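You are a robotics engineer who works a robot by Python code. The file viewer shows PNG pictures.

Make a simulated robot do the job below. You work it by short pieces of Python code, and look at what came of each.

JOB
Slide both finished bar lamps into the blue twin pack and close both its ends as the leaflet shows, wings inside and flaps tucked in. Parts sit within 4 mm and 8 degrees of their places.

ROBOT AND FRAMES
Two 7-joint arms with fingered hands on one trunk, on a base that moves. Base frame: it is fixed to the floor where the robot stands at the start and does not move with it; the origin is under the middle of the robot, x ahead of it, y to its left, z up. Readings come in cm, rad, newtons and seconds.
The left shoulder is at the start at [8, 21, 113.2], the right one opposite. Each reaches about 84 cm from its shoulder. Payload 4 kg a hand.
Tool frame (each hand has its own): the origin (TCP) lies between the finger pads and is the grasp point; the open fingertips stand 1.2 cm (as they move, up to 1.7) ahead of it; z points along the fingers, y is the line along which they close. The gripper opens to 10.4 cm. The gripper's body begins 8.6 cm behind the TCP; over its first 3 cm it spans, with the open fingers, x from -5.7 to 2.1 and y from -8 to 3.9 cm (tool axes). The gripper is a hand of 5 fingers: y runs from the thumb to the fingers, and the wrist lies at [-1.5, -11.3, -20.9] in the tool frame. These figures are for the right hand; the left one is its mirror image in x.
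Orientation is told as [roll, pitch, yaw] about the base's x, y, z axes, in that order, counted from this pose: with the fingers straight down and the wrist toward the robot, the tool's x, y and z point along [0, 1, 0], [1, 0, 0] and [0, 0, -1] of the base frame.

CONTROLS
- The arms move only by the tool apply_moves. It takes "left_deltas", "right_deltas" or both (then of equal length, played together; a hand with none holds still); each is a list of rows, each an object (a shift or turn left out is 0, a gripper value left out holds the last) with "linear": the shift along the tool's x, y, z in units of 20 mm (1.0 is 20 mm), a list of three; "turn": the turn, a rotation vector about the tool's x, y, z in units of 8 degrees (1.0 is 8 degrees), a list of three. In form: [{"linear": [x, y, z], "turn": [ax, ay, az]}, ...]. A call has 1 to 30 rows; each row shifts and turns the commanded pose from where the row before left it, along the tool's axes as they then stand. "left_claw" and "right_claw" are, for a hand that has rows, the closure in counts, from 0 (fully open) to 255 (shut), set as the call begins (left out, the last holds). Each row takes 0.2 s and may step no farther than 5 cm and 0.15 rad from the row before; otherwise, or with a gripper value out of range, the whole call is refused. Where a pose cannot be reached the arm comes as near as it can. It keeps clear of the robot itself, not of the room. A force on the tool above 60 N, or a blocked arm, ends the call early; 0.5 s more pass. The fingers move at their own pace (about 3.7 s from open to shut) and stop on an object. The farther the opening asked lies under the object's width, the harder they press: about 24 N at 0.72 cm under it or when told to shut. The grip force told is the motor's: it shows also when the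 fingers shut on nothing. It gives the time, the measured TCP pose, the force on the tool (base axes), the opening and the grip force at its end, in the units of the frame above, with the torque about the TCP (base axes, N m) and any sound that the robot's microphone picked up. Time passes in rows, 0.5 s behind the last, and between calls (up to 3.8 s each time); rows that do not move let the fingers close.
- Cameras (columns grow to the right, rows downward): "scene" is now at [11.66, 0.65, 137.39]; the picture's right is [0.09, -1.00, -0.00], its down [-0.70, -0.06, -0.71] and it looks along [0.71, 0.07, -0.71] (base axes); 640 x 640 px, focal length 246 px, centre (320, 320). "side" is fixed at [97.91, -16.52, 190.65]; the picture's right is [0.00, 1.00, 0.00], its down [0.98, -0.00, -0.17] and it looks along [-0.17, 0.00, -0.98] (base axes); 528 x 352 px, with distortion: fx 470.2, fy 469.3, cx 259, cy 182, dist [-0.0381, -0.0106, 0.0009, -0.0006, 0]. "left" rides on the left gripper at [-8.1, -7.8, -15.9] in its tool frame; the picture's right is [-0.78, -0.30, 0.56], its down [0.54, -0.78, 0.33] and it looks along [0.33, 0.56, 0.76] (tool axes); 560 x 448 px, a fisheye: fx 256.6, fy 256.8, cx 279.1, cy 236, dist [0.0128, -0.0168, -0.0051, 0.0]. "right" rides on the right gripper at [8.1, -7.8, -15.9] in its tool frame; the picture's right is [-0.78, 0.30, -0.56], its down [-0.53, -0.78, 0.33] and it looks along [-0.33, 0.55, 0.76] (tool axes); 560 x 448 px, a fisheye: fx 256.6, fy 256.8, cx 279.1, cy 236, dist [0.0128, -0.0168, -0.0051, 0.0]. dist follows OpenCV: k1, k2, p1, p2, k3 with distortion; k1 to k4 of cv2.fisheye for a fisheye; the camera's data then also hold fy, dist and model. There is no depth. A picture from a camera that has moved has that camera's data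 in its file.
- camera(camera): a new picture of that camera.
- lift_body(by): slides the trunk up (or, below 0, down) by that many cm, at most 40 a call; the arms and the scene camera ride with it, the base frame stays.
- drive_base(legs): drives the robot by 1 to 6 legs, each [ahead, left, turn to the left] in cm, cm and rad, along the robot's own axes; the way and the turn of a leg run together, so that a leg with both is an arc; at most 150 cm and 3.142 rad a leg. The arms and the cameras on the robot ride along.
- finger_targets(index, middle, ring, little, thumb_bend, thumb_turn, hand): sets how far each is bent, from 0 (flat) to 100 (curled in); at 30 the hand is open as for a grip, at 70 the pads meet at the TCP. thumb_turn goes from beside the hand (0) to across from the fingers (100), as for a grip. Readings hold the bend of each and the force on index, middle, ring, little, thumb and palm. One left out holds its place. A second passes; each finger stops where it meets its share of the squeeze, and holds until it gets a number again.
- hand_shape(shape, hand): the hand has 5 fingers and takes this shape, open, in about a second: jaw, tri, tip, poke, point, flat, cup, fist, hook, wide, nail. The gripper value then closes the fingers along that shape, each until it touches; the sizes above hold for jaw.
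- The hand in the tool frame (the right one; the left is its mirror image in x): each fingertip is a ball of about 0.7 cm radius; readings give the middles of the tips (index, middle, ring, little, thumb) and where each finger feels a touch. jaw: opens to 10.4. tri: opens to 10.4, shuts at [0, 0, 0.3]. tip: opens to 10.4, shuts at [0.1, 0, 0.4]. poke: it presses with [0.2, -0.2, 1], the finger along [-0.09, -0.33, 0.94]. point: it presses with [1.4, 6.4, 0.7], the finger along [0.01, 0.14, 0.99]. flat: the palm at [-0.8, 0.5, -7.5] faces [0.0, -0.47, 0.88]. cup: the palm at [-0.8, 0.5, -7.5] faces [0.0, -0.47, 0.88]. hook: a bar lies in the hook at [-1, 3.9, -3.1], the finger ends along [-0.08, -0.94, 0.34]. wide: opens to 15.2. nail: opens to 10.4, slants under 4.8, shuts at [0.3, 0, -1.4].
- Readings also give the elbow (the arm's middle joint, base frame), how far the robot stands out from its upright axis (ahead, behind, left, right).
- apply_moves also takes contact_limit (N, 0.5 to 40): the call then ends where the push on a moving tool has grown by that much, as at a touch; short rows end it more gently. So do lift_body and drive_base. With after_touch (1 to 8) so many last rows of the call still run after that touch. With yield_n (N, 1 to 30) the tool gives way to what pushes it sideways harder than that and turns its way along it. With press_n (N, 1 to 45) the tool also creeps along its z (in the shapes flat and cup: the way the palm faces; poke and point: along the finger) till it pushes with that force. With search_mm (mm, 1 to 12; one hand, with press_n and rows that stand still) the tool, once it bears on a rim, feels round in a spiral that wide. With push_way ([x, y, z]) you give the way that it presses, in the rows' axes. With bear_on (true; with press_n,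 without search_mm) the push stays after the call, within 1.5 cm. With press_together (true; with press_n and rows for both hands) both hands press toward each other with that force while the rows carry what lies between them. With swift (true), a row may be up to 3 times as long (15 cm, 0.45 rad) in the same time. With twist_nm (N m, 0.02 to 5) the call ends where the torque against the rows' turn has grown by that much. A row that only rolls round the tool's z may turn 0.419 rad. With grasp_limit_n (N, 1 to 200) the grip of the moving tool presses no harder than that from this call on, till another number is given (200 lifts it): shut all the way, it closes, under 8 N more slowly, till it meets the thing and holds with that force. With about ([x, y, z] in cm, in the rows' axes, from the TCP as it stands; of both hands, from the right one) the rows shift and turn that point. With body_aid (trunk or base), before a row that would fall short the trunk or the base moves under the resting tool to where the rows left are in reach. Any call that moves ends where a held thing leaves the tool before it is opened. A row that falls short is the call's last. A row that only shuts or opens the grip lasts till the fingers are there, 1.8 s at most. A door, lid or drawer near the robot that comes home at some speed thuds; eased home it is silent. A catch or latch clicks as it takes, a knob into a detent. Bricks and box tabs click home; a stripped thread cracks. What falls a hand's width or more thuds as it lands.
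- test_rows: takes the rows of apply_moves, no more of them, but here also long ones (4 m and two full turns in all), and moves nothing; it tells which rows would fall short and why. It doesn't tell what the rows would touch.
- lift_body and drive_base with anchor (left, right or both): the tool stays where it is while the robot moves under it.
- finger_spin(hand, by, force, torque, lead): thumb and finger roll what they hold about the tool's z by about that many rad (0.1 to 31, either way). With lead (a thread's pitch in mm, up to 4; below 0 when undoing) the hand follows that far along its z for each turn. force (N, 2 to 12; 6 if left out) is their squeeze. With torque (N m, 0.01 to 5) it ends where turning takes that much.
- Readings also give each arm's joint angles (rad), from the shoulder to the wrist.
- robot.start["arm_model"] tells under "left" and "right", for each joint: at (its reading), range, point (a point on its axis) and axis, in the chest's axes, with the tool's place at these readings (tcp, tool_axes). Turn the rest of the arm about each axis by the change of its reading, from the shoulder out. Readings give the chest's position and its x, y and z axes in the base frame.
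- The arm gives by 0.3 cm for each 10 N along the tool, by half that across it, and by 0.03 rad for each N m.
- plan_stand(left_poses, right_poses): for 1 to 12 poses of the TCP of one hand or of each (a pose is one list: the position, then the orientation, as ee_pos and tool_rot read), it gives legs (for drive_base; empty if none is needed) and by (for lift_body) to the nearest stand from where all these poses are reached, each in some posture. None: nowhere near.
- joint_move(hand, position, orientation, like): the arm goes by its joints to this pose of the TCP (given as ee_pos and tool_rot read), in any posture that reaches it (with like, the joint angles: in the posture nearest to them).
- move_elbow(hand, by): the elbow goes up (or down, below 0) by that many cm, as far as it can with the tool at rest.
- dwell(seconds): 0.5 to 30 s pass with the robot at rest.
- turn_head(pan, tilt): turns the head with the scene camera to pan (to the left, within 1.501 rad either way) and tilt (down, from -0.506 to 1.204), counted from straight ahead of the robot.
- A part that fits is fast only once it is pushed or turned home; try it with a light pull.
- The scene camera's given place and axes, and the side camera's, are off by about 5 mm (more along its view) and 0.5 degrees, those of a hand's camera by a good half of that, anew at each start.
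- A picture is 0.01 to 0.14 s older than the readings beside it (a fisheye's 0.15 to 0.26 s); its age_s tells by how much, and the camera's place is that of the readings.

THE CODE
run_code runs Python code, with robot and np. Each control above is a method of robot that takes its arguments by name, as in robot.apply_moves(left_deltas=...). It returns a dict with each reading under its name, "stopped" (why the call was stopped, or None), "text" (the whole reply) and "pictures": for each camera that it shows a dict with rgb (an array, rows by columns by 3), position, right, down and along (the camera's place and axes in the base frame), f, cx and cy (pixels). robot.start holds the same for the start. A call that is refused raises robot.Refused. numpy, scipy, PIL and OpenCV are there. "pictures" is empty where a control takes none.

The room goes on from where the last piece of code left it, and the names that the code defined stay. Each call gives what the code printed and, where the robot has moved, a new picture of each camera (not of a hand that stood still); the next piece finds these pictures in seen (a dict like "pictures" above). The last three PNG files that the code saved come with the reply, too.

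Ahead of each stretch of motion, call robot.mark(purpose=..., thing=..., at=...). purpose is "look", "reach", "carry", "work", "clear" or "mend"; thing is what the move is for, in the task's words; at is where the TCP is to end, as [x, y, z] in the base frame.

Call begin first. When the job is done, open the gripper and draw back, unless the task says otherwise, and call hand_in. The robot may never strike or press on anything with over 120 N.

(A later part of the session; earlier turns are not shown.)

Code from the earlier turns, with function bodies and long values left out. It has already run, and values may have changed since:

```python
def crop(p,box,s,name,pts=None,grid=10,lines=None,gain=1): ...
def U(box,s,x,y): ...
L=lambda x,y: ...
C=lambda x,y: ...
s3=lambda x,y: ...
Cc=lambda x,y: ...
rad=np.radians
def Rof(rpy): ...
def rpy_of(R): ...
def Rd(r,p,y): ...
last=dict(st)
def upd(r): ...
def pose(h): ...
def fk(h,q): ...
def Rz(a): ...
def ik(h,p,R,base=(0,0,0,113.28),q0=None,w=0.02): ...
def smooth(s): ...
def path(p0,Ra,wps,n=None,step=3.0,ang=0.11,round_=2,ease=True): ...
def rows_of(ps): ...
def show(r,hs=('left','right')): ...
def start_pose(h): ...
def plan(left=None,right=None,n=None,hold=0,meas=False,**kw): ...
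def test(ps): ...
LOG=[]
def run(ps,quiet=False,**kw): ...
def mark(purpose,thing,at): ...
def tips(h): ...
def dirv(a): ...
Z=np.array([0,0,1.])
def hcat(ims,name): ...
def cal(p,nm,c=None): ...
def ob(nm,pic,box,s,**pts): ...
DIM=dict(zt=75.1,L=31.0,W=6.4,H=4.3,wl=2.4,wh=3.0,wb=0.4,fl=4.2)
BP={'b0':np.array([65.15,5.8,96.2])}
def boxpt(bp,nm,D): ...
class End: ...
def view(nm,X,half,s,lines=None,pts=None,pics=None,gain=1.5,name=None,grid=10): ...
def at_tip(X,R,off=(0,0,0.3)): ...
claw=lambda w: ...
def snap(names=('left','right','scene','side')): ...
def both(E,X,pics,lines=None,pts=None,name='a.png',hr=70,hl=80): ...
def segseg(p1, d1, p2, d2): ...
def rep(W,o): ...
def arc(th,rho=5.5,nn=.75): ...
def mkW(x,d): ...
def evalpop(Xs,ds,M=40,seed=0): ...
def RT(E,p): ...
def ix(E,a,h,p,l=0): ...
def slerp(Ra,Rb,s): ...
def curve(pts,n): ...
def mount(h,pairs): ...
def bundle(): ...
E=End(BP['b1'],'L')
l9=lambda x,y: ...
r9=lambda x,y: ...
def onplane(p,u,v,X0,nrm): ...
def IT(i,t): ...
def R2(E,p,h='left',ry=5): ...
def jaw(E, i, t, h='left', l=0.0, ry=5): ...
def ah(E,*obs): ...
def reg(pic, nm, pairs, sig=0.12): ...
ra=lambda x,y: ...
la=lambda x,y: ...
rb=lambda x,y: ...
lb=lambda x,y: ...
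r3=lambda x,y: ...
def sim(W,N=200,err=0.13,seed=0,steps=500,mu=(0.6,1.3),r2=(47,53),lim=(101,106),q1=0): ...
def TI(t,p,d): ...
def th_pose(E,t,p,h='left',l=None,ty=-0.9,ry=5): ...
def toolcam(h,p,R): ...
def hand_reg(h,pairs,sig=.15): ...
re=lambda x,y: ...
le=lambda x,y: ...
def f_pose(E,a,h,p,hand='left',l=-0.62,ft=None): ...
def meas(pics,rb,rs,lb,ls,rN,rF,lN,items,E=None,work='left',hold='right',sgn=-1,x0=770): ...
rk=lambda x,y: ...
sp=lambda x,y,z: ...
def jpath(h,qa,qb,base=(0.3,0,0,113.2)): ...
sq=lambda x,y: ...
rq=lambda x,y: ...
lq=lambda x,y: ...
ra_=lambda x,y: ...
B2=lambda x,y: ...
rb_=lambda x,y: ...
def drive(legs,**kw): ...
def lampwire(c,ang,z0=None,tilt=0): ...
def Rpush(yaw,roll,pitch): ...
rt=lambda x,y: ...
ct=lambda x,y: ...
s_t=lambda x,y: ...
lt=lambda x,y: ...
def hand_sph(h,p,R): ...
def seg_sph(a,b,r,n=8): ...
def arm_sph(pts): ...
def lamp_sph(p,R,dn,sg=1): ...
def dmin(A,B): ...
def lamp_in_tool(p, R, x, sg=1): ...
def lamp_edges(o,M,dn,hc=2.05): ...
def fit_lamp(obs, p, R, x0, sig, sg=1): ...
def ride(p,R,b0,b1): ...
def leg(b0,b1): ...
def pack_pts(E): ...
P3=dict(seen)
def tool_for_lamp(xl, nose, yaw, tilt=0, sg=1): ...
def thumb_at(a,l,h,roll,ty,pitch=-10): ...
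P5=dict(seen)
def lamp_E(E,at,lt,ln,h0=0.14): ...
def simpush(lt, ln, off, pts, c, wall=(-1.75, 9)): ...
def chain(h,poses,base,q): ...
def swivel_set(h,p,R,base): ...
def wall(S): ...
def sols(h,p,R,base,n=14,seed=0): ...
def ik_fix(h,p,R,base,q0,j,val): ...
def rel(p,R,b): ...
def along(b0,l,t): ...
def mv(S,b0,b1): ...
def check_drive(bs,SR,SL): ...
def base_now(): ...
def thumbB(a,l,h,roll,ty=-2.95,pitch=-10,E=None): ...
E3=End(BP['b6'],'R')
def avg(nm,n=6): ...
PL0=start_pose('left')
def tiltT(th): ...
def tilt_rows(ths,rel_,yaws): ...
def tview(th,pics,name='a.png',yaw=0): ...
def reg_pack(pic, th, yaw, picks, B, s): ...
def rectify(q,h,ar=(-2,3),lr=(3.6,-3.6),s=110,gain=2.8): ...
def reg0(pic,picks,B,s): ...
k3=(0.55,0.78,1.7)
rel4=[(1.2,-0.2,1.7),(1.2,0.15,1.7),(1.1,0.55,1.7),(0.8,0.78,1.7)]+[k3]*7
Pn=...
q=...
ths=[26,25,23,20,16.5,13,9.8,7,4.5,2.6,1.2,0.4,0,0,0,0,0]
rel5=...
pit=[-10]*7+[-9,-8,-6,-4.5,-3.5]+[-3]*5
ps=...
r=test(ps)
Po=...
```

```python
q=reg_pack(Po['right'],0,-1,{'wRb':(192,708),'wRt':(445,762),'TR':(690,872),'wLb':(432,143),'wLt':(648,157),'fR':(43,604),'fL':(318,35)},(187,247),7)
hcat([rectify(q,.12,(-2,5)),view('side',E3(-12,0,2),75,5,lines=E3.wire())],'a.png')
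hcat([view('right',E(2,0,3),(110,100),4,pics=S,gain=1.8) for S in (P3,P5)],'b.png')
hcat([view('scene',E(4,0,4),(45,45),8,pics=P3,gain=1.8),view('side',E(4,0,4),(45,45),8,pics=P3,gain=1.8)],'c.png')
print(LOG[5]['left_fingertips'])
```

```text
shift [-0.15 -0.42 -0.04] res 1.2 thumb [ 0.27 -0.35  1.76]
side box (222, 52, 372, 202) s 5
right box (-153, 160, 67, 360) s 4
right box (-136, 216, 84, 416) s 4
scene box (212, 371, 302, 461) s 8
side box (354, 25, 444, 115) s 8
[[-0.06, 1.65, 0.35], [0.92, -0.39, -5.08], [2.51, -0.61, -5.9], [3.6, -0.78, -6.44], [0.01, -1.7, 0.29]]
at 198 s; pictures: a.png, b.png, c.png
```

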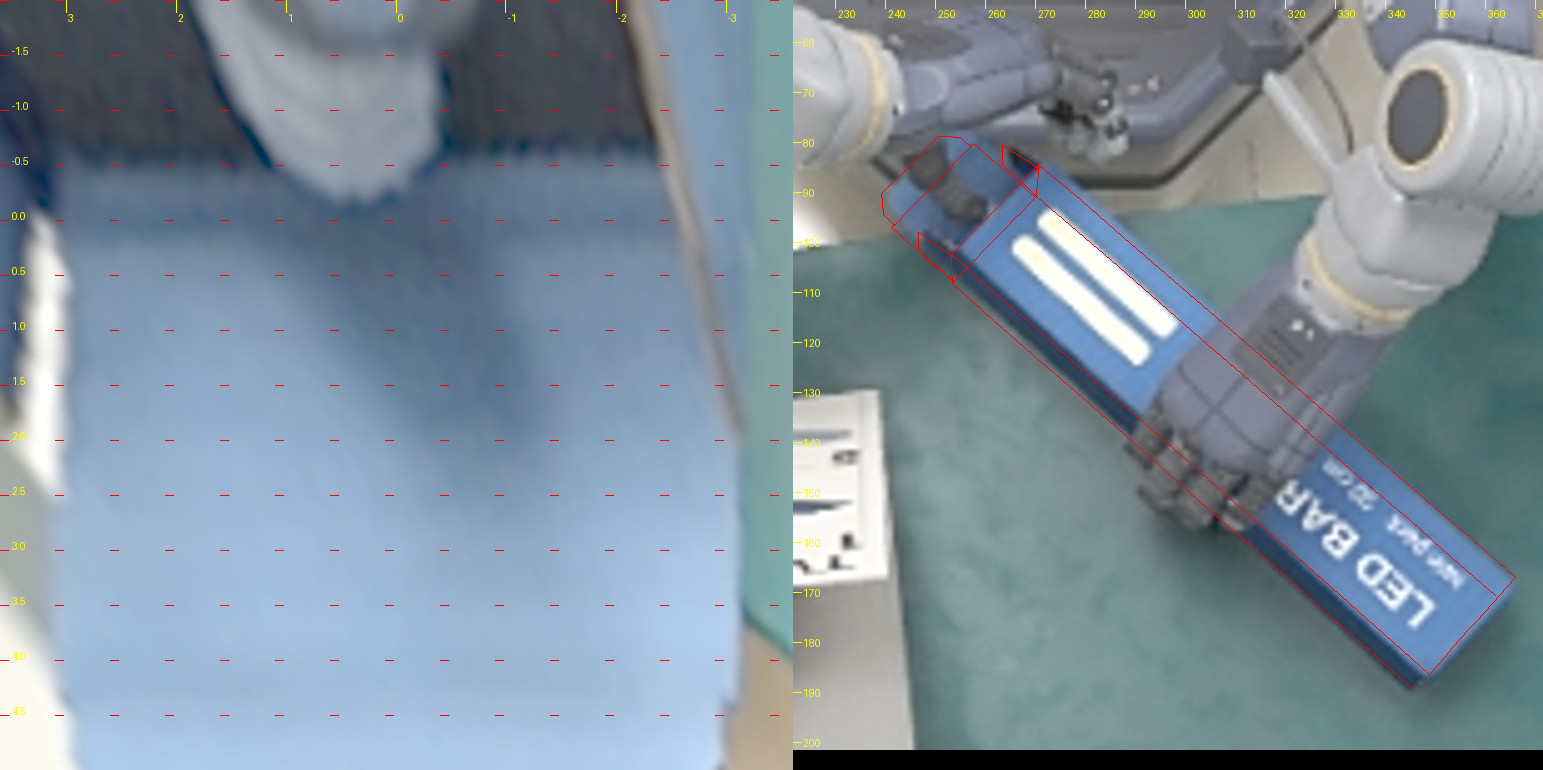

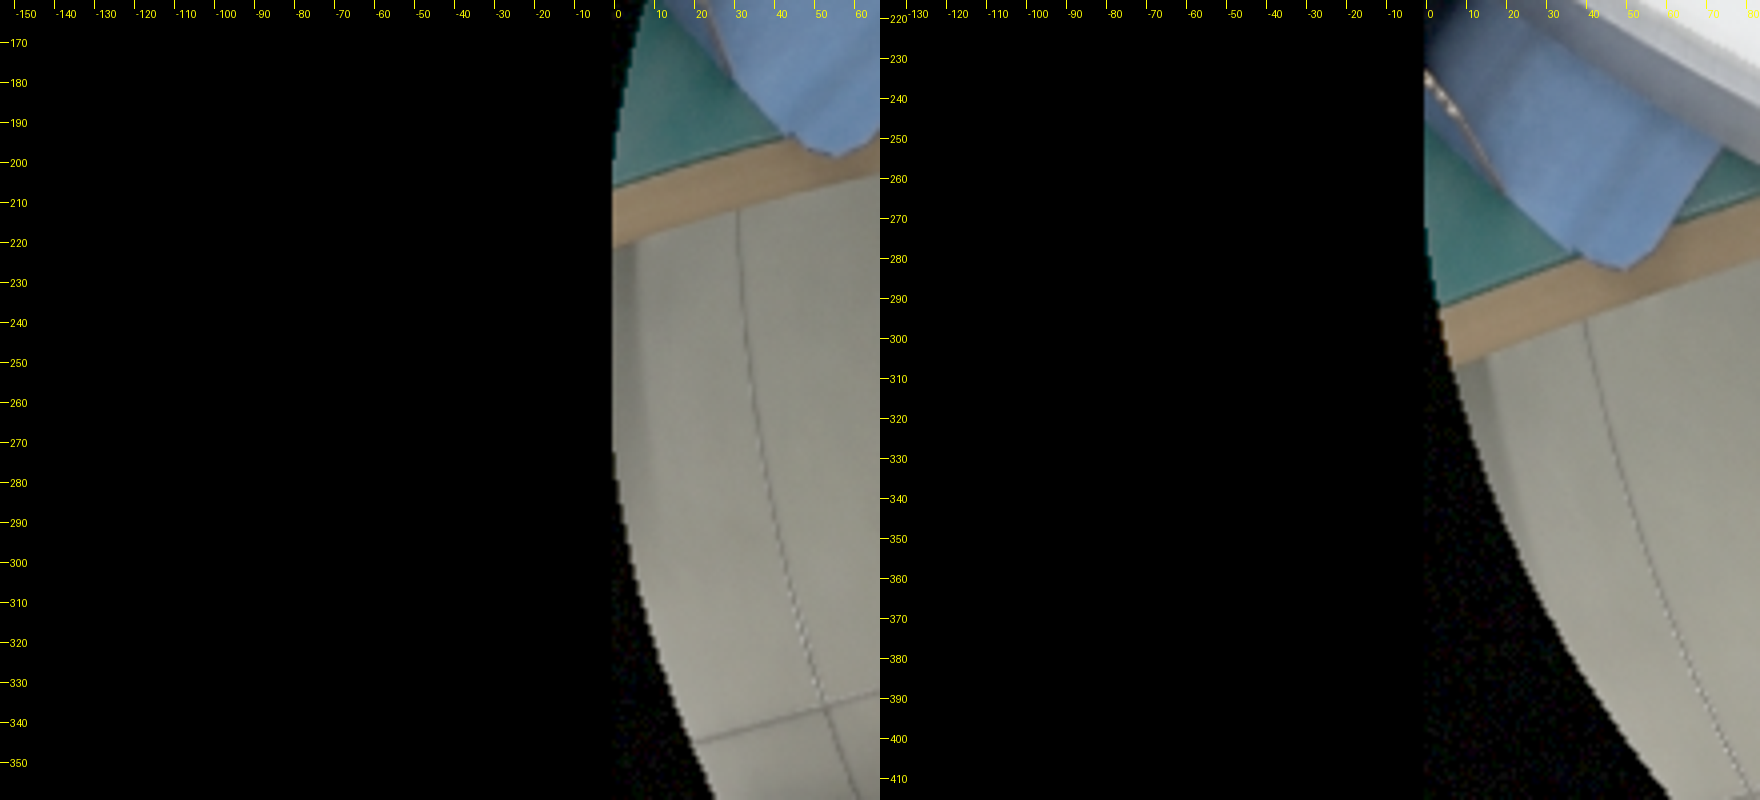

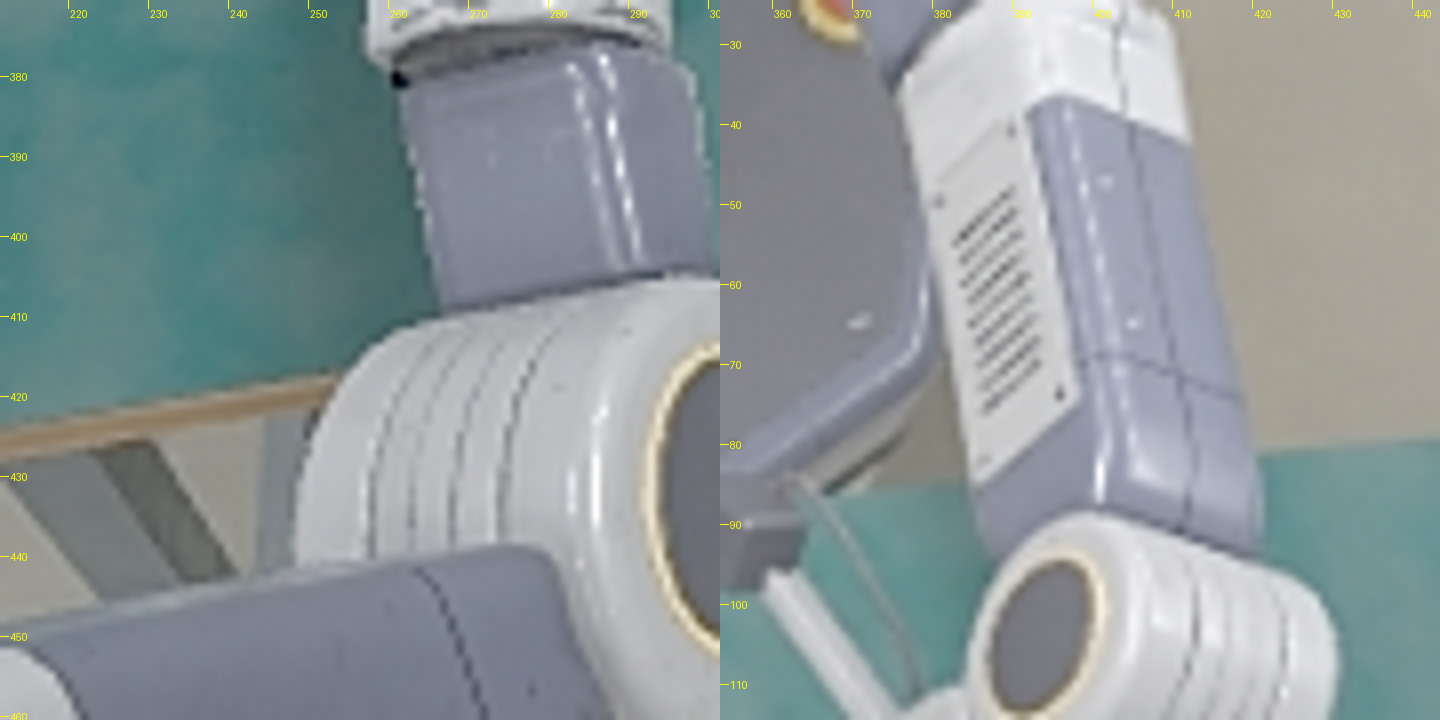

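```python
m=E3(0.1,0.4,0); c=m+dirv(46.25)*DIM['L']/2
BP['b7']=np.array([c[0],c[1],46.25]); E4=End(BP['b7'],'R')
RW=Rpush(E4.yaw+90,-52,0)
p,R=start_pose('right')
w=[(p+E4.a*2.0+Z*0.2,slerp(R,RW,.3)),at_tip(E4(5.0,0,2.5),RW)]
ps=plan(right=w,n=7,round_=1)
print(np.array([E4.inv(k[0]+k[1]@[0,-3.05,.28]) for k in ps['right']]).round(1).T)
print(np.array([E4.inv(k[0]+k[1]@[-2.8,2.94,0]) for k in ps['right']]).round(1).T)
```

```text
[[ 0.3  1.1  2.   2.8  3.4  4.   4.6  5. ]
 [-0.5 -0.5 -0.6 -0.9 -1.5 -2.1 -2.6 -3.1]
 [ 1.7  1.8  1.9  2.1  2.2  2.3  2.4  2.5]]
[[-1.6 -0.8  0.1  1.   1.7  2.4  3.   3.5]
 [ 5.6  5.5  5.4  5.1  4.5  3.9  3.4  2.9]
 [ 3.7  3.8  4.   4.2  4.4  4.6  4.8  4.9]]
at 198 s; pictures: none, as the robot has not moved
```

```python
w=[(p+E4.a*3.6+Z*0.3,slerp(R,RW,.45)),at_tip(E4(5.0,0,2.5),RW)]
ps=plan(right=w,n=7,round_=1); r=test(ps)
if r['text'].startswith('every row'):
    mark('reach','wings of the open end',w[-1][0])
    run(ps)
    r=upd(robot.hand_shape(shape='tip',hand='right')); show(r,['right']); print(last['right_fingertips']); print(E4.inv(tips('right')))
    Pq=snap(('left','right'))
    hcat([view('right',E4(2,0,2),(80,80),6,lines=E4.wire(),pics=Pq,gain=2.3),view('left',E4(3,0,3),(80,90),5,lines=E4.wire(),pts=tips('right'),pics=Pq,gain=1.3)],'a.png')
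```

```text
n 7 every row is in reach
right fingertips at the last pose, as now bent (base frame): [[49.9, -17.2, 76.9], [50.6, -16.4, 78.2], [51.1, -15.8, 79.8], [50.9, -15.7, 81.7], [54.2, -20.9, 77.4]]
right err [-0.08 -0.01 -0.1 ] [-0.14 -0.02 -0.06]
t 199.7 stopped: None
right pos [51.95, -19.11, 77.52] rot [-51.9   0.1 136.2] F [0.5, 0.6, 0.9] T [-0.01, -0.03, 0.0] w 4.24 gf 0.1 ff [0.1, 0.1, 0.1, 0.0, 0.0, 0.0] q [1.018, 0.789, -1.527, 1.459, 1.81, -1.148, -2.512] elb [22.75, -52.57, 92.05]
  | left_touch: [[-0.63, 2.9, 0.37], [1.09, 2.75, 0.38], [2.64, 2.82, 0.07], -, [-0.05, -3.61, 0.28]]
  | right joints allow a turn about the tool's z of: [1.92, -3.316]
  | robot x, y, heading: [4.7, -12.62, 0.012]
  | chest position: [4.99, -12.63, 113.11]
t 200.6 stopped: None
right pos [51.95, -19.11, 77.52] rot [-51.9   0.1 136.2] F [0.0, 0.1, -1.0] T [0.02, -0.03, 0.01] w 9.83 gf 0.2 ff [0.0, 0.0, 0.0, 0.1, 0.0, 0.0] q [1.016, 0.789, -1.527, 1.459, 1.81, -1.148, -2.51] elb [22.77, -52.71, 92.13]
  | left_touch: [[-0.52, 2.88, 0.41], [1.09, 2.8, 0.39], [2.72, 2.84, 0.08], -, [0.02, -3.62, 0.33]]
  | robot x, y, heading: [4.7, -12.62, 0.012]
  | chest position: [4.99, -12.62, 113.11]
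[[-0.06, 5.77, 0.29], [-0.91, -0.4, -4.35], [-2.53, -0.7, -5.18], [-3.58, -0.76, -5.74], [0.07, -5.93, 0.22]]
[[ 5.03  5.82  2.44]
 [ 8.16 -0.34  5.98]
 [ 7.81 -0.64  7.77]
 [ 7.61 -0.7   8.94]
 [ 5.17 -5.88  2.4 ]]
right box (188, 220, 348, 380) s 6
left box (399, 45, 559, 225) s 5
at 201 s; pictures: scene, right, side, a.png
```

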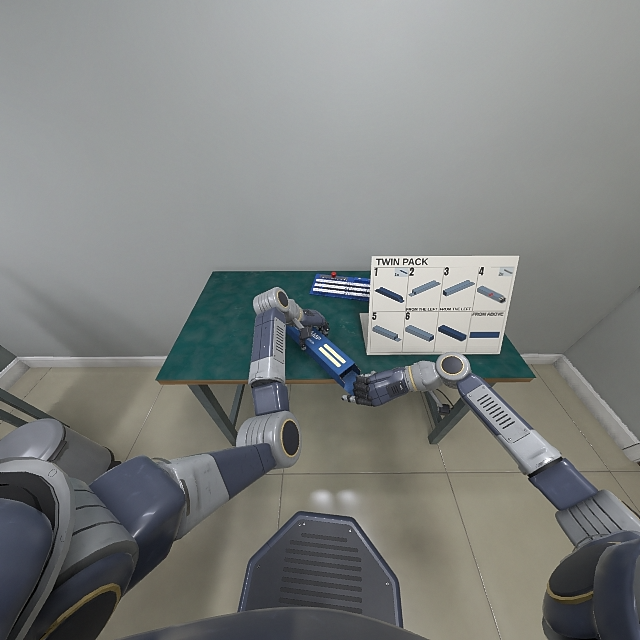

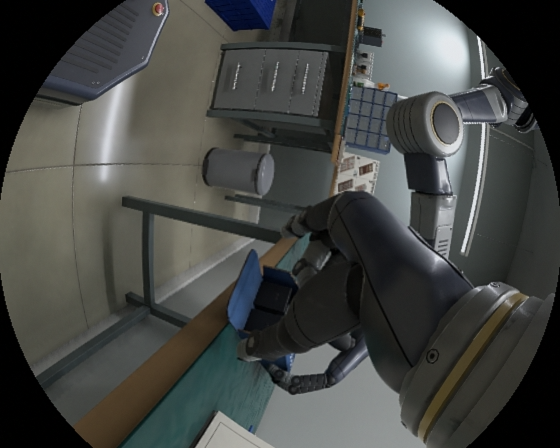

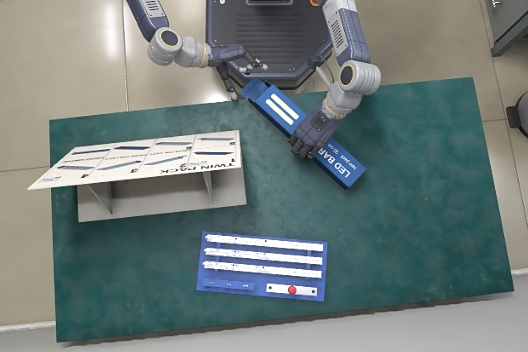

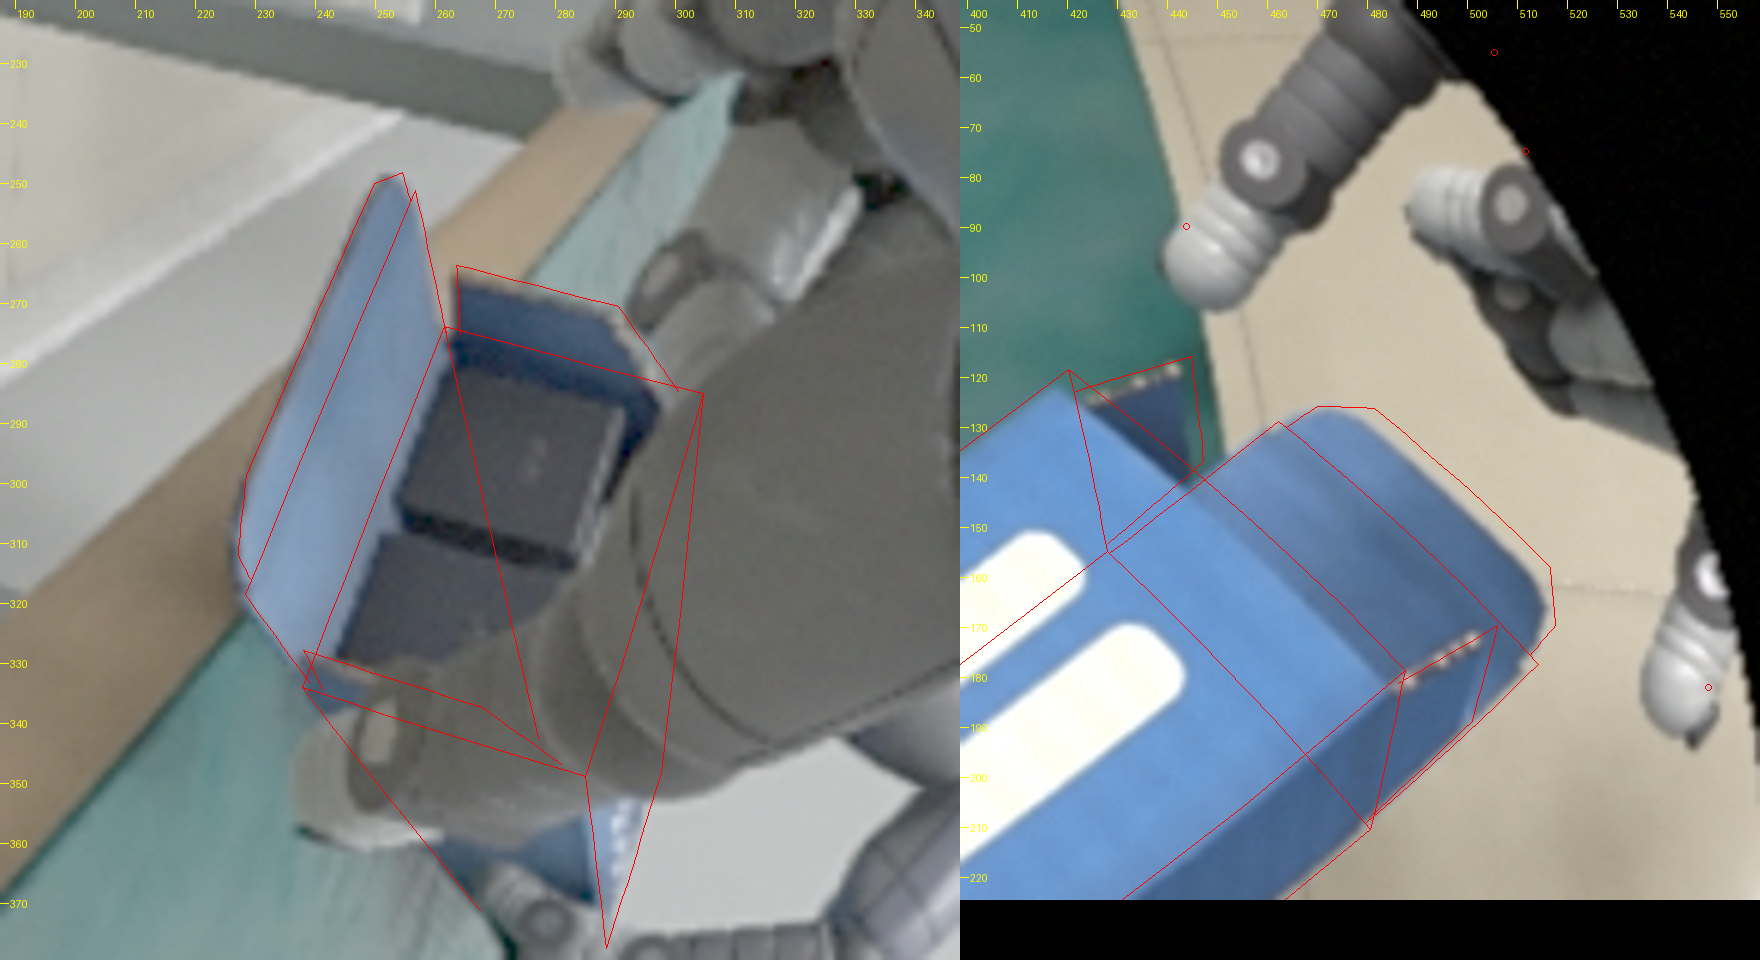

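```python
tg=at_tip(E4(1.6,0,2.1),RW)
ps=plan(right=[tg],n=4,hold=12); r=test(ps)
if r['text'].startswith('every row'):
    mark('work','wings of the open end',tg[0])
    run(ps,right_claw=claw(2.1))
    print(last['right_fingertips']); print(E4.inv(tips('right')))
    def look(name='a.png',lines=None,X=None,gr=2.3):
        S={'right':avg('right',4),'left':avg('left',2)}; X=E4(2,0,2.5) if X is None else X
        hcat([view('right',X,(65,65),7,lines=lines,pts=tips('right'),pics=S,gain=gr),view('left',X,(65,65),7,lines=lines,pts=tips('right'),pics=S,gain=1.4)],name); return S
    Pq=look(lines=E4.wire(70,70,body=False))
```

```text
n 16 every row is in reach
right fingertips at the last pose, as now bent (base frame): [[50.3, -12.4, 77.0], [52.6, -18.9, 80.6], [53.0, -18.9, 82.4], [53.3, -18.8, 83.6], [58.7, -20.6, 77.1]]
right err [-0.07  0.09 -0.05] [ 0.18 -0.01 -0.12]
t 204.3 stopped: None
right pos [54.31, -16.55, 77.17] rot [-52.1  -0.1 136.1] F [-1.9, -1.0, 0.0] T [0.02, 0.0, 0.02] w 2.08 gf 0.3 ff [0.6, 0.1, 0.0, 0.0, 0.3, 0.0] q [0.867, 0.812, -1.473, 1.356, 1.847, -1.103, -2.52] elb [25.8, -51.38, 92.21]
  | left_touch: [[-0.56, 2.88, 0.48], [1.1, 2.78, 0.36], [2.78, 2.77, -0.01], -, [0.1, -3.57, 0.26]]
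  | right_touch: [[-0.53, 1.64, 1.04], -, -, -, [-0.55, -1.73, 1.12]]
  | right joints allow a turn about the tool's z of: [1.92, -3.491]
  | robot x, y, heading: [4.7, -12.62, 0.012]
  | chest position: [5.0, -12.63, 113.09]
[[-0.03, 1.69, 0.34], [-0.94, -0.38, -4.85], [-2.46, -0.7, -5.73], [-3.53, -0.82, -6.25], [-0.04, -1.71, 0.39]]
[[ 1.53  1.8   2.05]
 [ 5.07 -0.27  5.95]
 [ 4.83 -0.59  7.69]
 [ 4.59 -0.72  8.85]
 [ 1.49 -1.6   2.02]]
frame diff 2.1691299957482992
frame diff 5.374810002125851
right box (210, 224, 340, 354) s 7
left box (406, 82, 536, 212) s 7
at 205 s; pictures: scene, right, side, a.png
```

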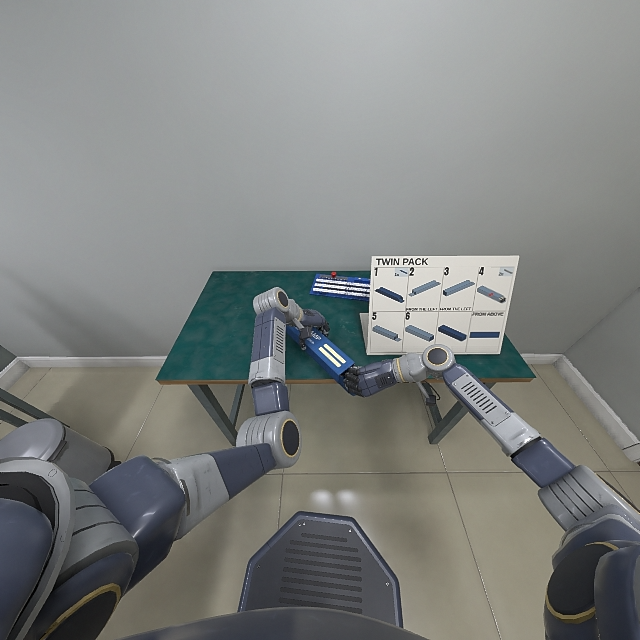

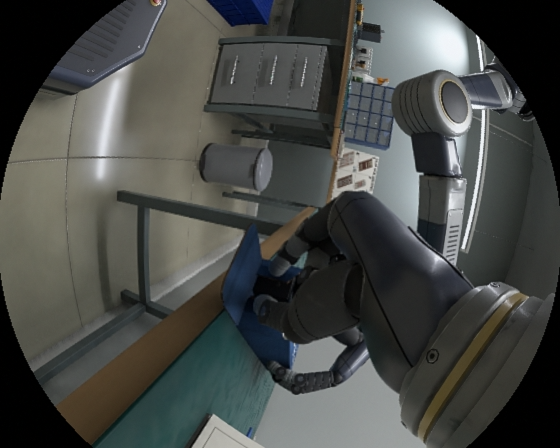

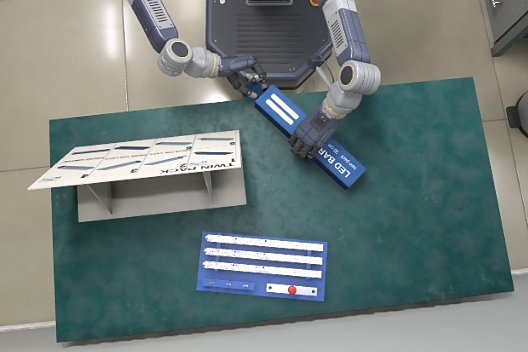

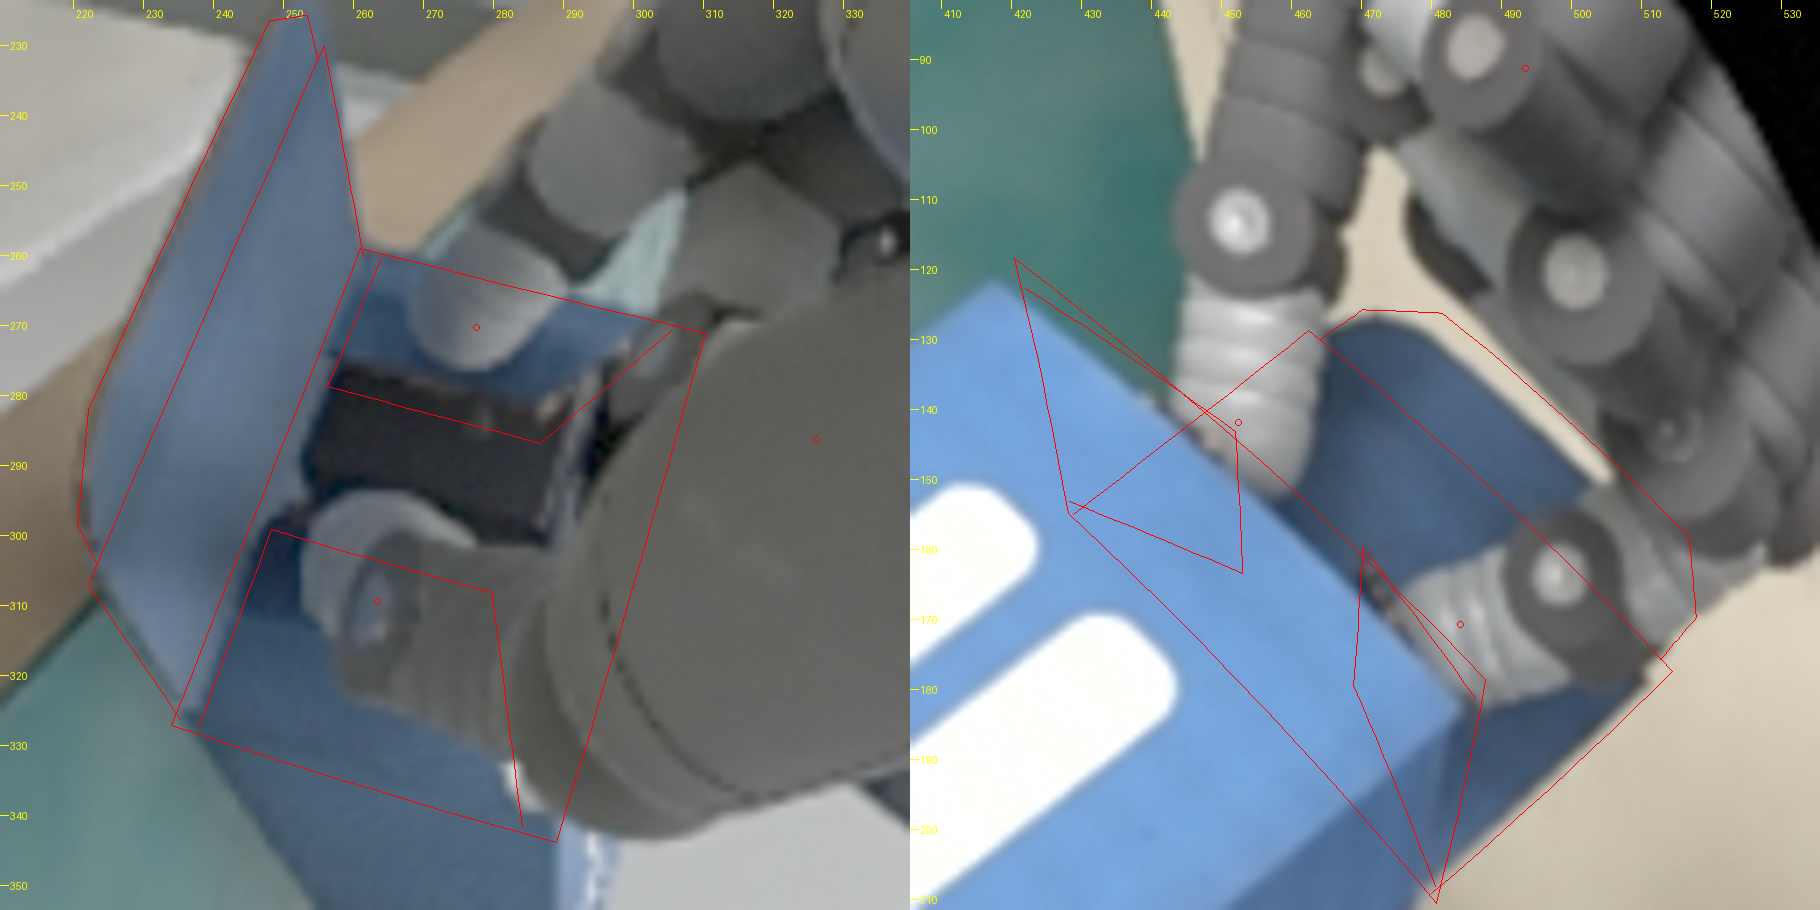

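```python
tg=at_tip(E4(0.72,-0.07,2.1),RW)
ps=plan(right=[tg],n=4)
mark('work','wings of the open end',tg[0])
run(ps)
print(last['right_fingertips']); print(E4.inv(tips('right')))
p,R=pose('right')
Pr=look(lines=E4.wire(104,104,body=False))
view('right',E4(1,0,2.5),(50,55),10,pics=Pr,gain=2.8,name='b.png')
```

```text
right err [-0.04  0.13  0.04] [ 0.18 -0.01 -0.12]
t 205.6 stopped: None
right pos [55.0, -15.92, 77.26] rot [-52.1  -0.1 136.1] F [-0.6, -1.3, -0.1] T [-0.03, 0.01, -0.03] w 2.1 gf 0.2 ff [1.2, 0.0, 0.0, 0.1, 0.4, 0.0] q [0.829, 0.82, -1.454, 1.332, 1.85, -1.096, -2.517] elb [26.49, -50.93, 92.6]
  | left_touch: [[-0.54, 2.9, 0.41], [1.08, 2.82, 0.4], [2.72, 2.79, 0.07], -, [0.02, -3.59, 0.33]]
  | right_touch: [[-0.43, 1.57, 1.09], -, -, -, [-0.58, -1.82, 1.14]]
  | right joints allow a turn about the tool's z of: [1.92, -3.491]
  | robot x, y, heading: [4.7, -12.62, 0.012]
  | chest position: [5.0, -12.63, 113.09]
[[0.15, 1.64, 0.43], [-0.85, -0.42, -4.87], [-2.46, -0.7, -5.73], [-3.53, -0.82, -6.25], [0.02, -1.87, 0.17]]
[[ 0.63  1.69  1.94]
 [ 4.21 -0.37  5.98]
 [ 3.9  -0.66  7.78]
 [ 3.65 -0.78  8.94]
 [ 0.77 -1.82  2.2 ]]
frame diff 2.221586681547619
frame diff 3.5609786883503403
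right box (209, 216, 339, 346) s 7
left box (406, 82, 536, 212) s 7
right box (225, 232, 325, 342) s 10
at 206 s; pictures: scene, right, side, a.png, b.png
```

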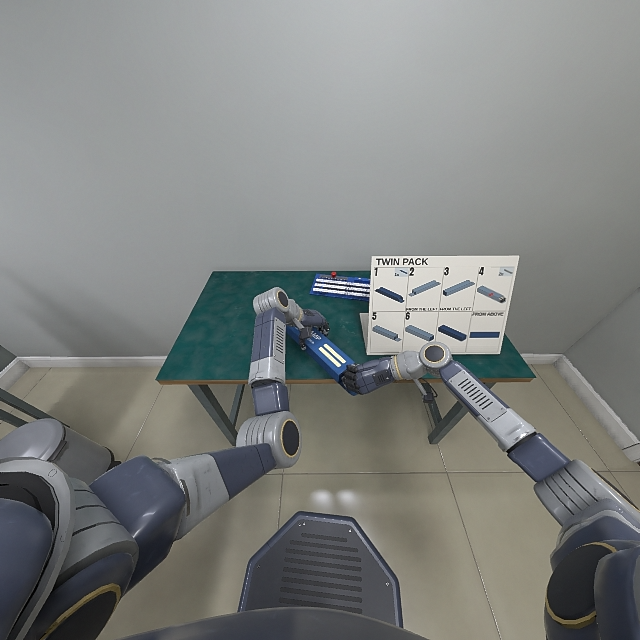

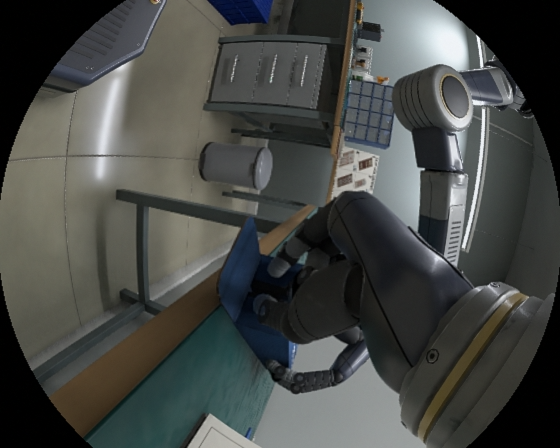

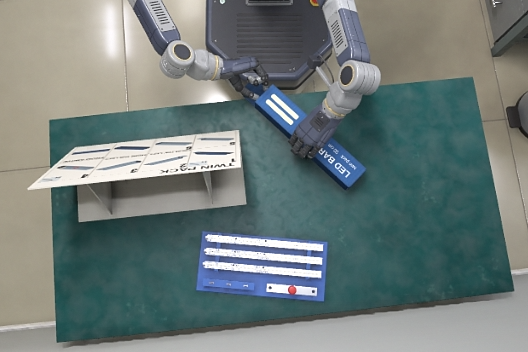

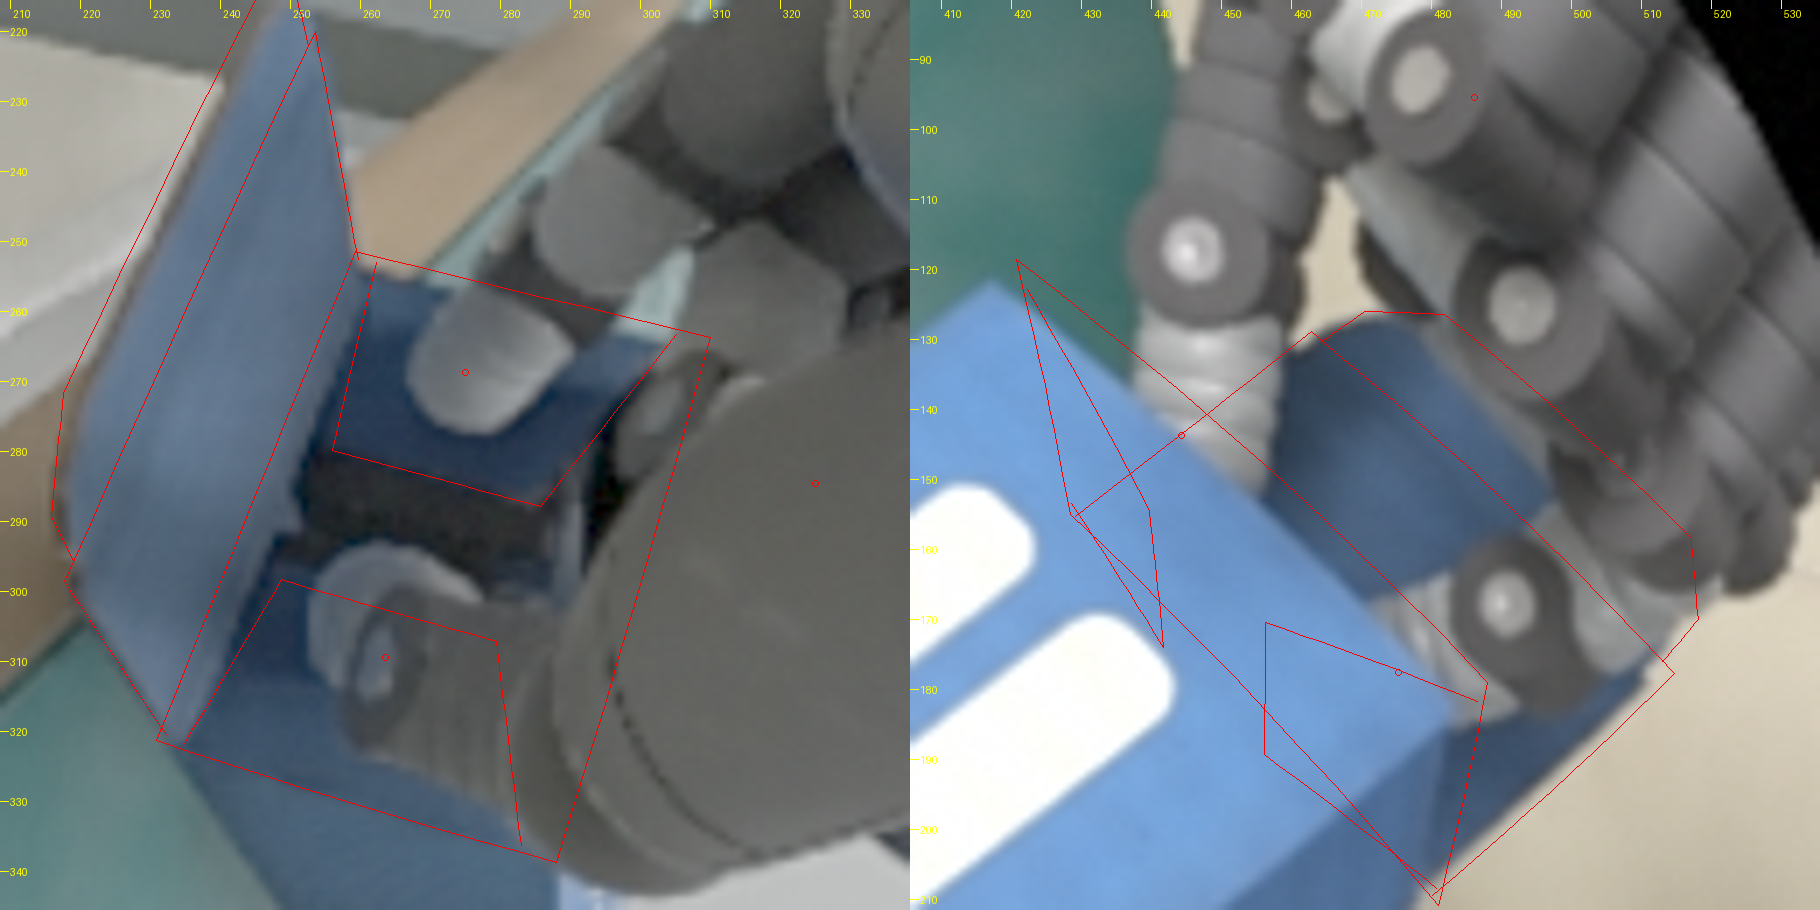

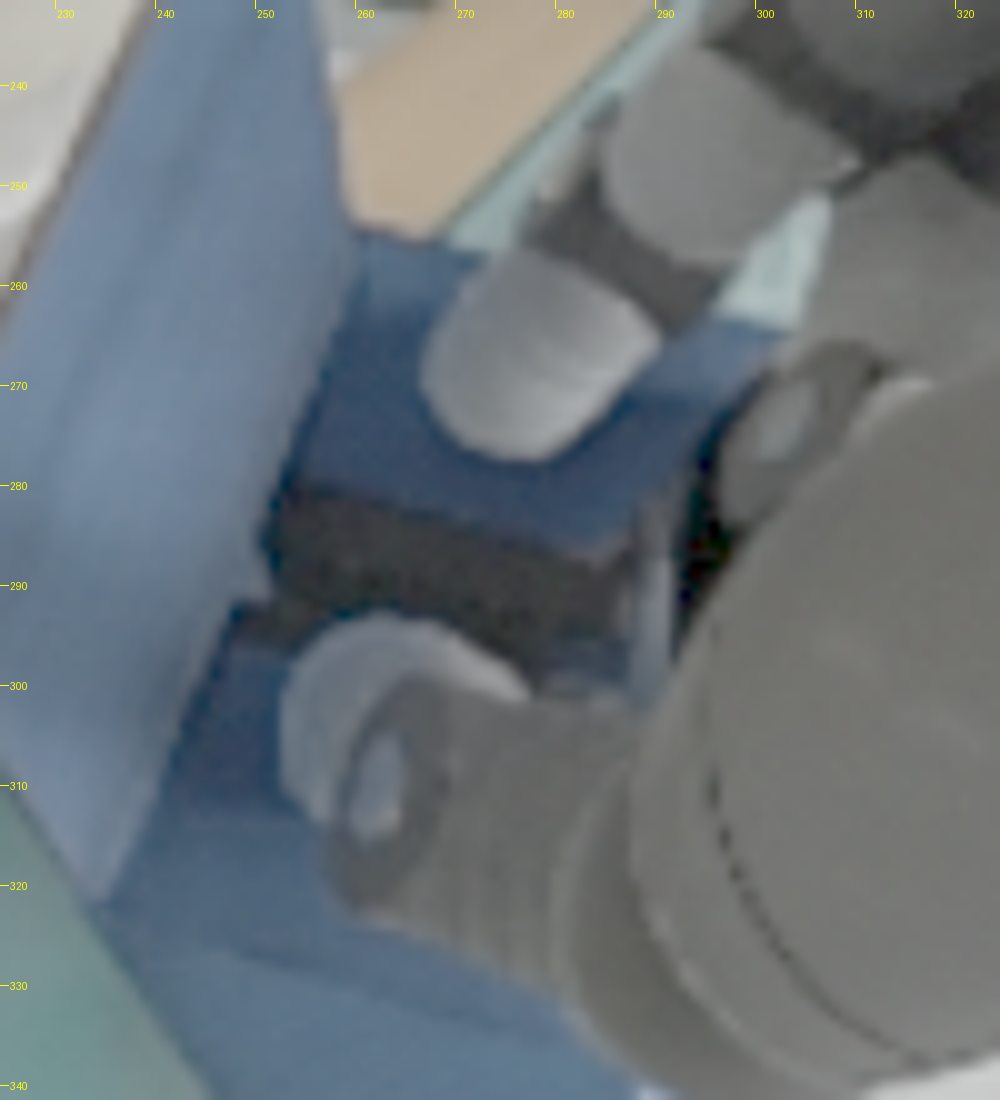

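```python
tg=at_tip(E4(0.56,-0.05,2.1),Rz(rad(1.3))@RW)
ps=plan(right=[tg],n=2)
run(ps)
print(last['right_fingertips']); print(E4.inv(tips('right')))
Ps=look(lines=E4.wire(106,106,body=False))
hcat([crop(S['right'],(225,245,305,335),10,None,gain=2.8) for S in (Pr,Ps)],'b.png')
```

```text
right err [-0.15  0.13  0.2 ] [-0.05 -0.34  0.13]
t 206.5 stopped: None
right pos [54.99, -15.8, 77.42] rot [-52.2   0.3 137.7] F [-1.1, -2.6, 0.4] T [0.03, 0.04, 0.0] w 2.1 gf 1.7 ff [1.4, 0.0, 0.0, 0.0, 1.3, 0.0] q [0.808, 0.829, -1.445, 1.311, 1.859, -1.115, -2.539] elb [26.97, -50.67, 92.91]
  | left_touch: [[-0.61, 2.94, 0.4], [1.16, 2.81, 0.42], [2.69, 2.79, 0.0], -, [0.06, -3.58, 0.29]]
  | right_touch: [[-0.46, 1.57, 1.16], -, -, -, [-0.49, -1.82, 1.15]]
  | right joints allow a turn about the tool's z of: [2.094, -3.491]
  | robot x, y, heading: [4.7, -12.62, 0.012]
  | chest position: [4.99, -12.64, 113.09]
[[0.15, 1.64, 0.43], [-0.85, -0.42, -4.87], [-2.46, -0.7, -5.73], [-3.53, -0.82, -6.25], [0.02, -1.87, 0.17]]
[[ 0.6   1.78  2.09]
 [ 4.12 -0.34  6.14]
 [ 3.81 -0.61  7.94]
 [ 3.56 -0.72  9.1 ]
 [ 0.64 -1.73  2.37]]
frame diff 3.0398344494047618
frame diff 1.292101137329932
right box (209, 216, 339, 346) s 7
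left box (406, 84, 536, 214) s 7
at 206 s; pictures: scene, side, a.png, b.png
```

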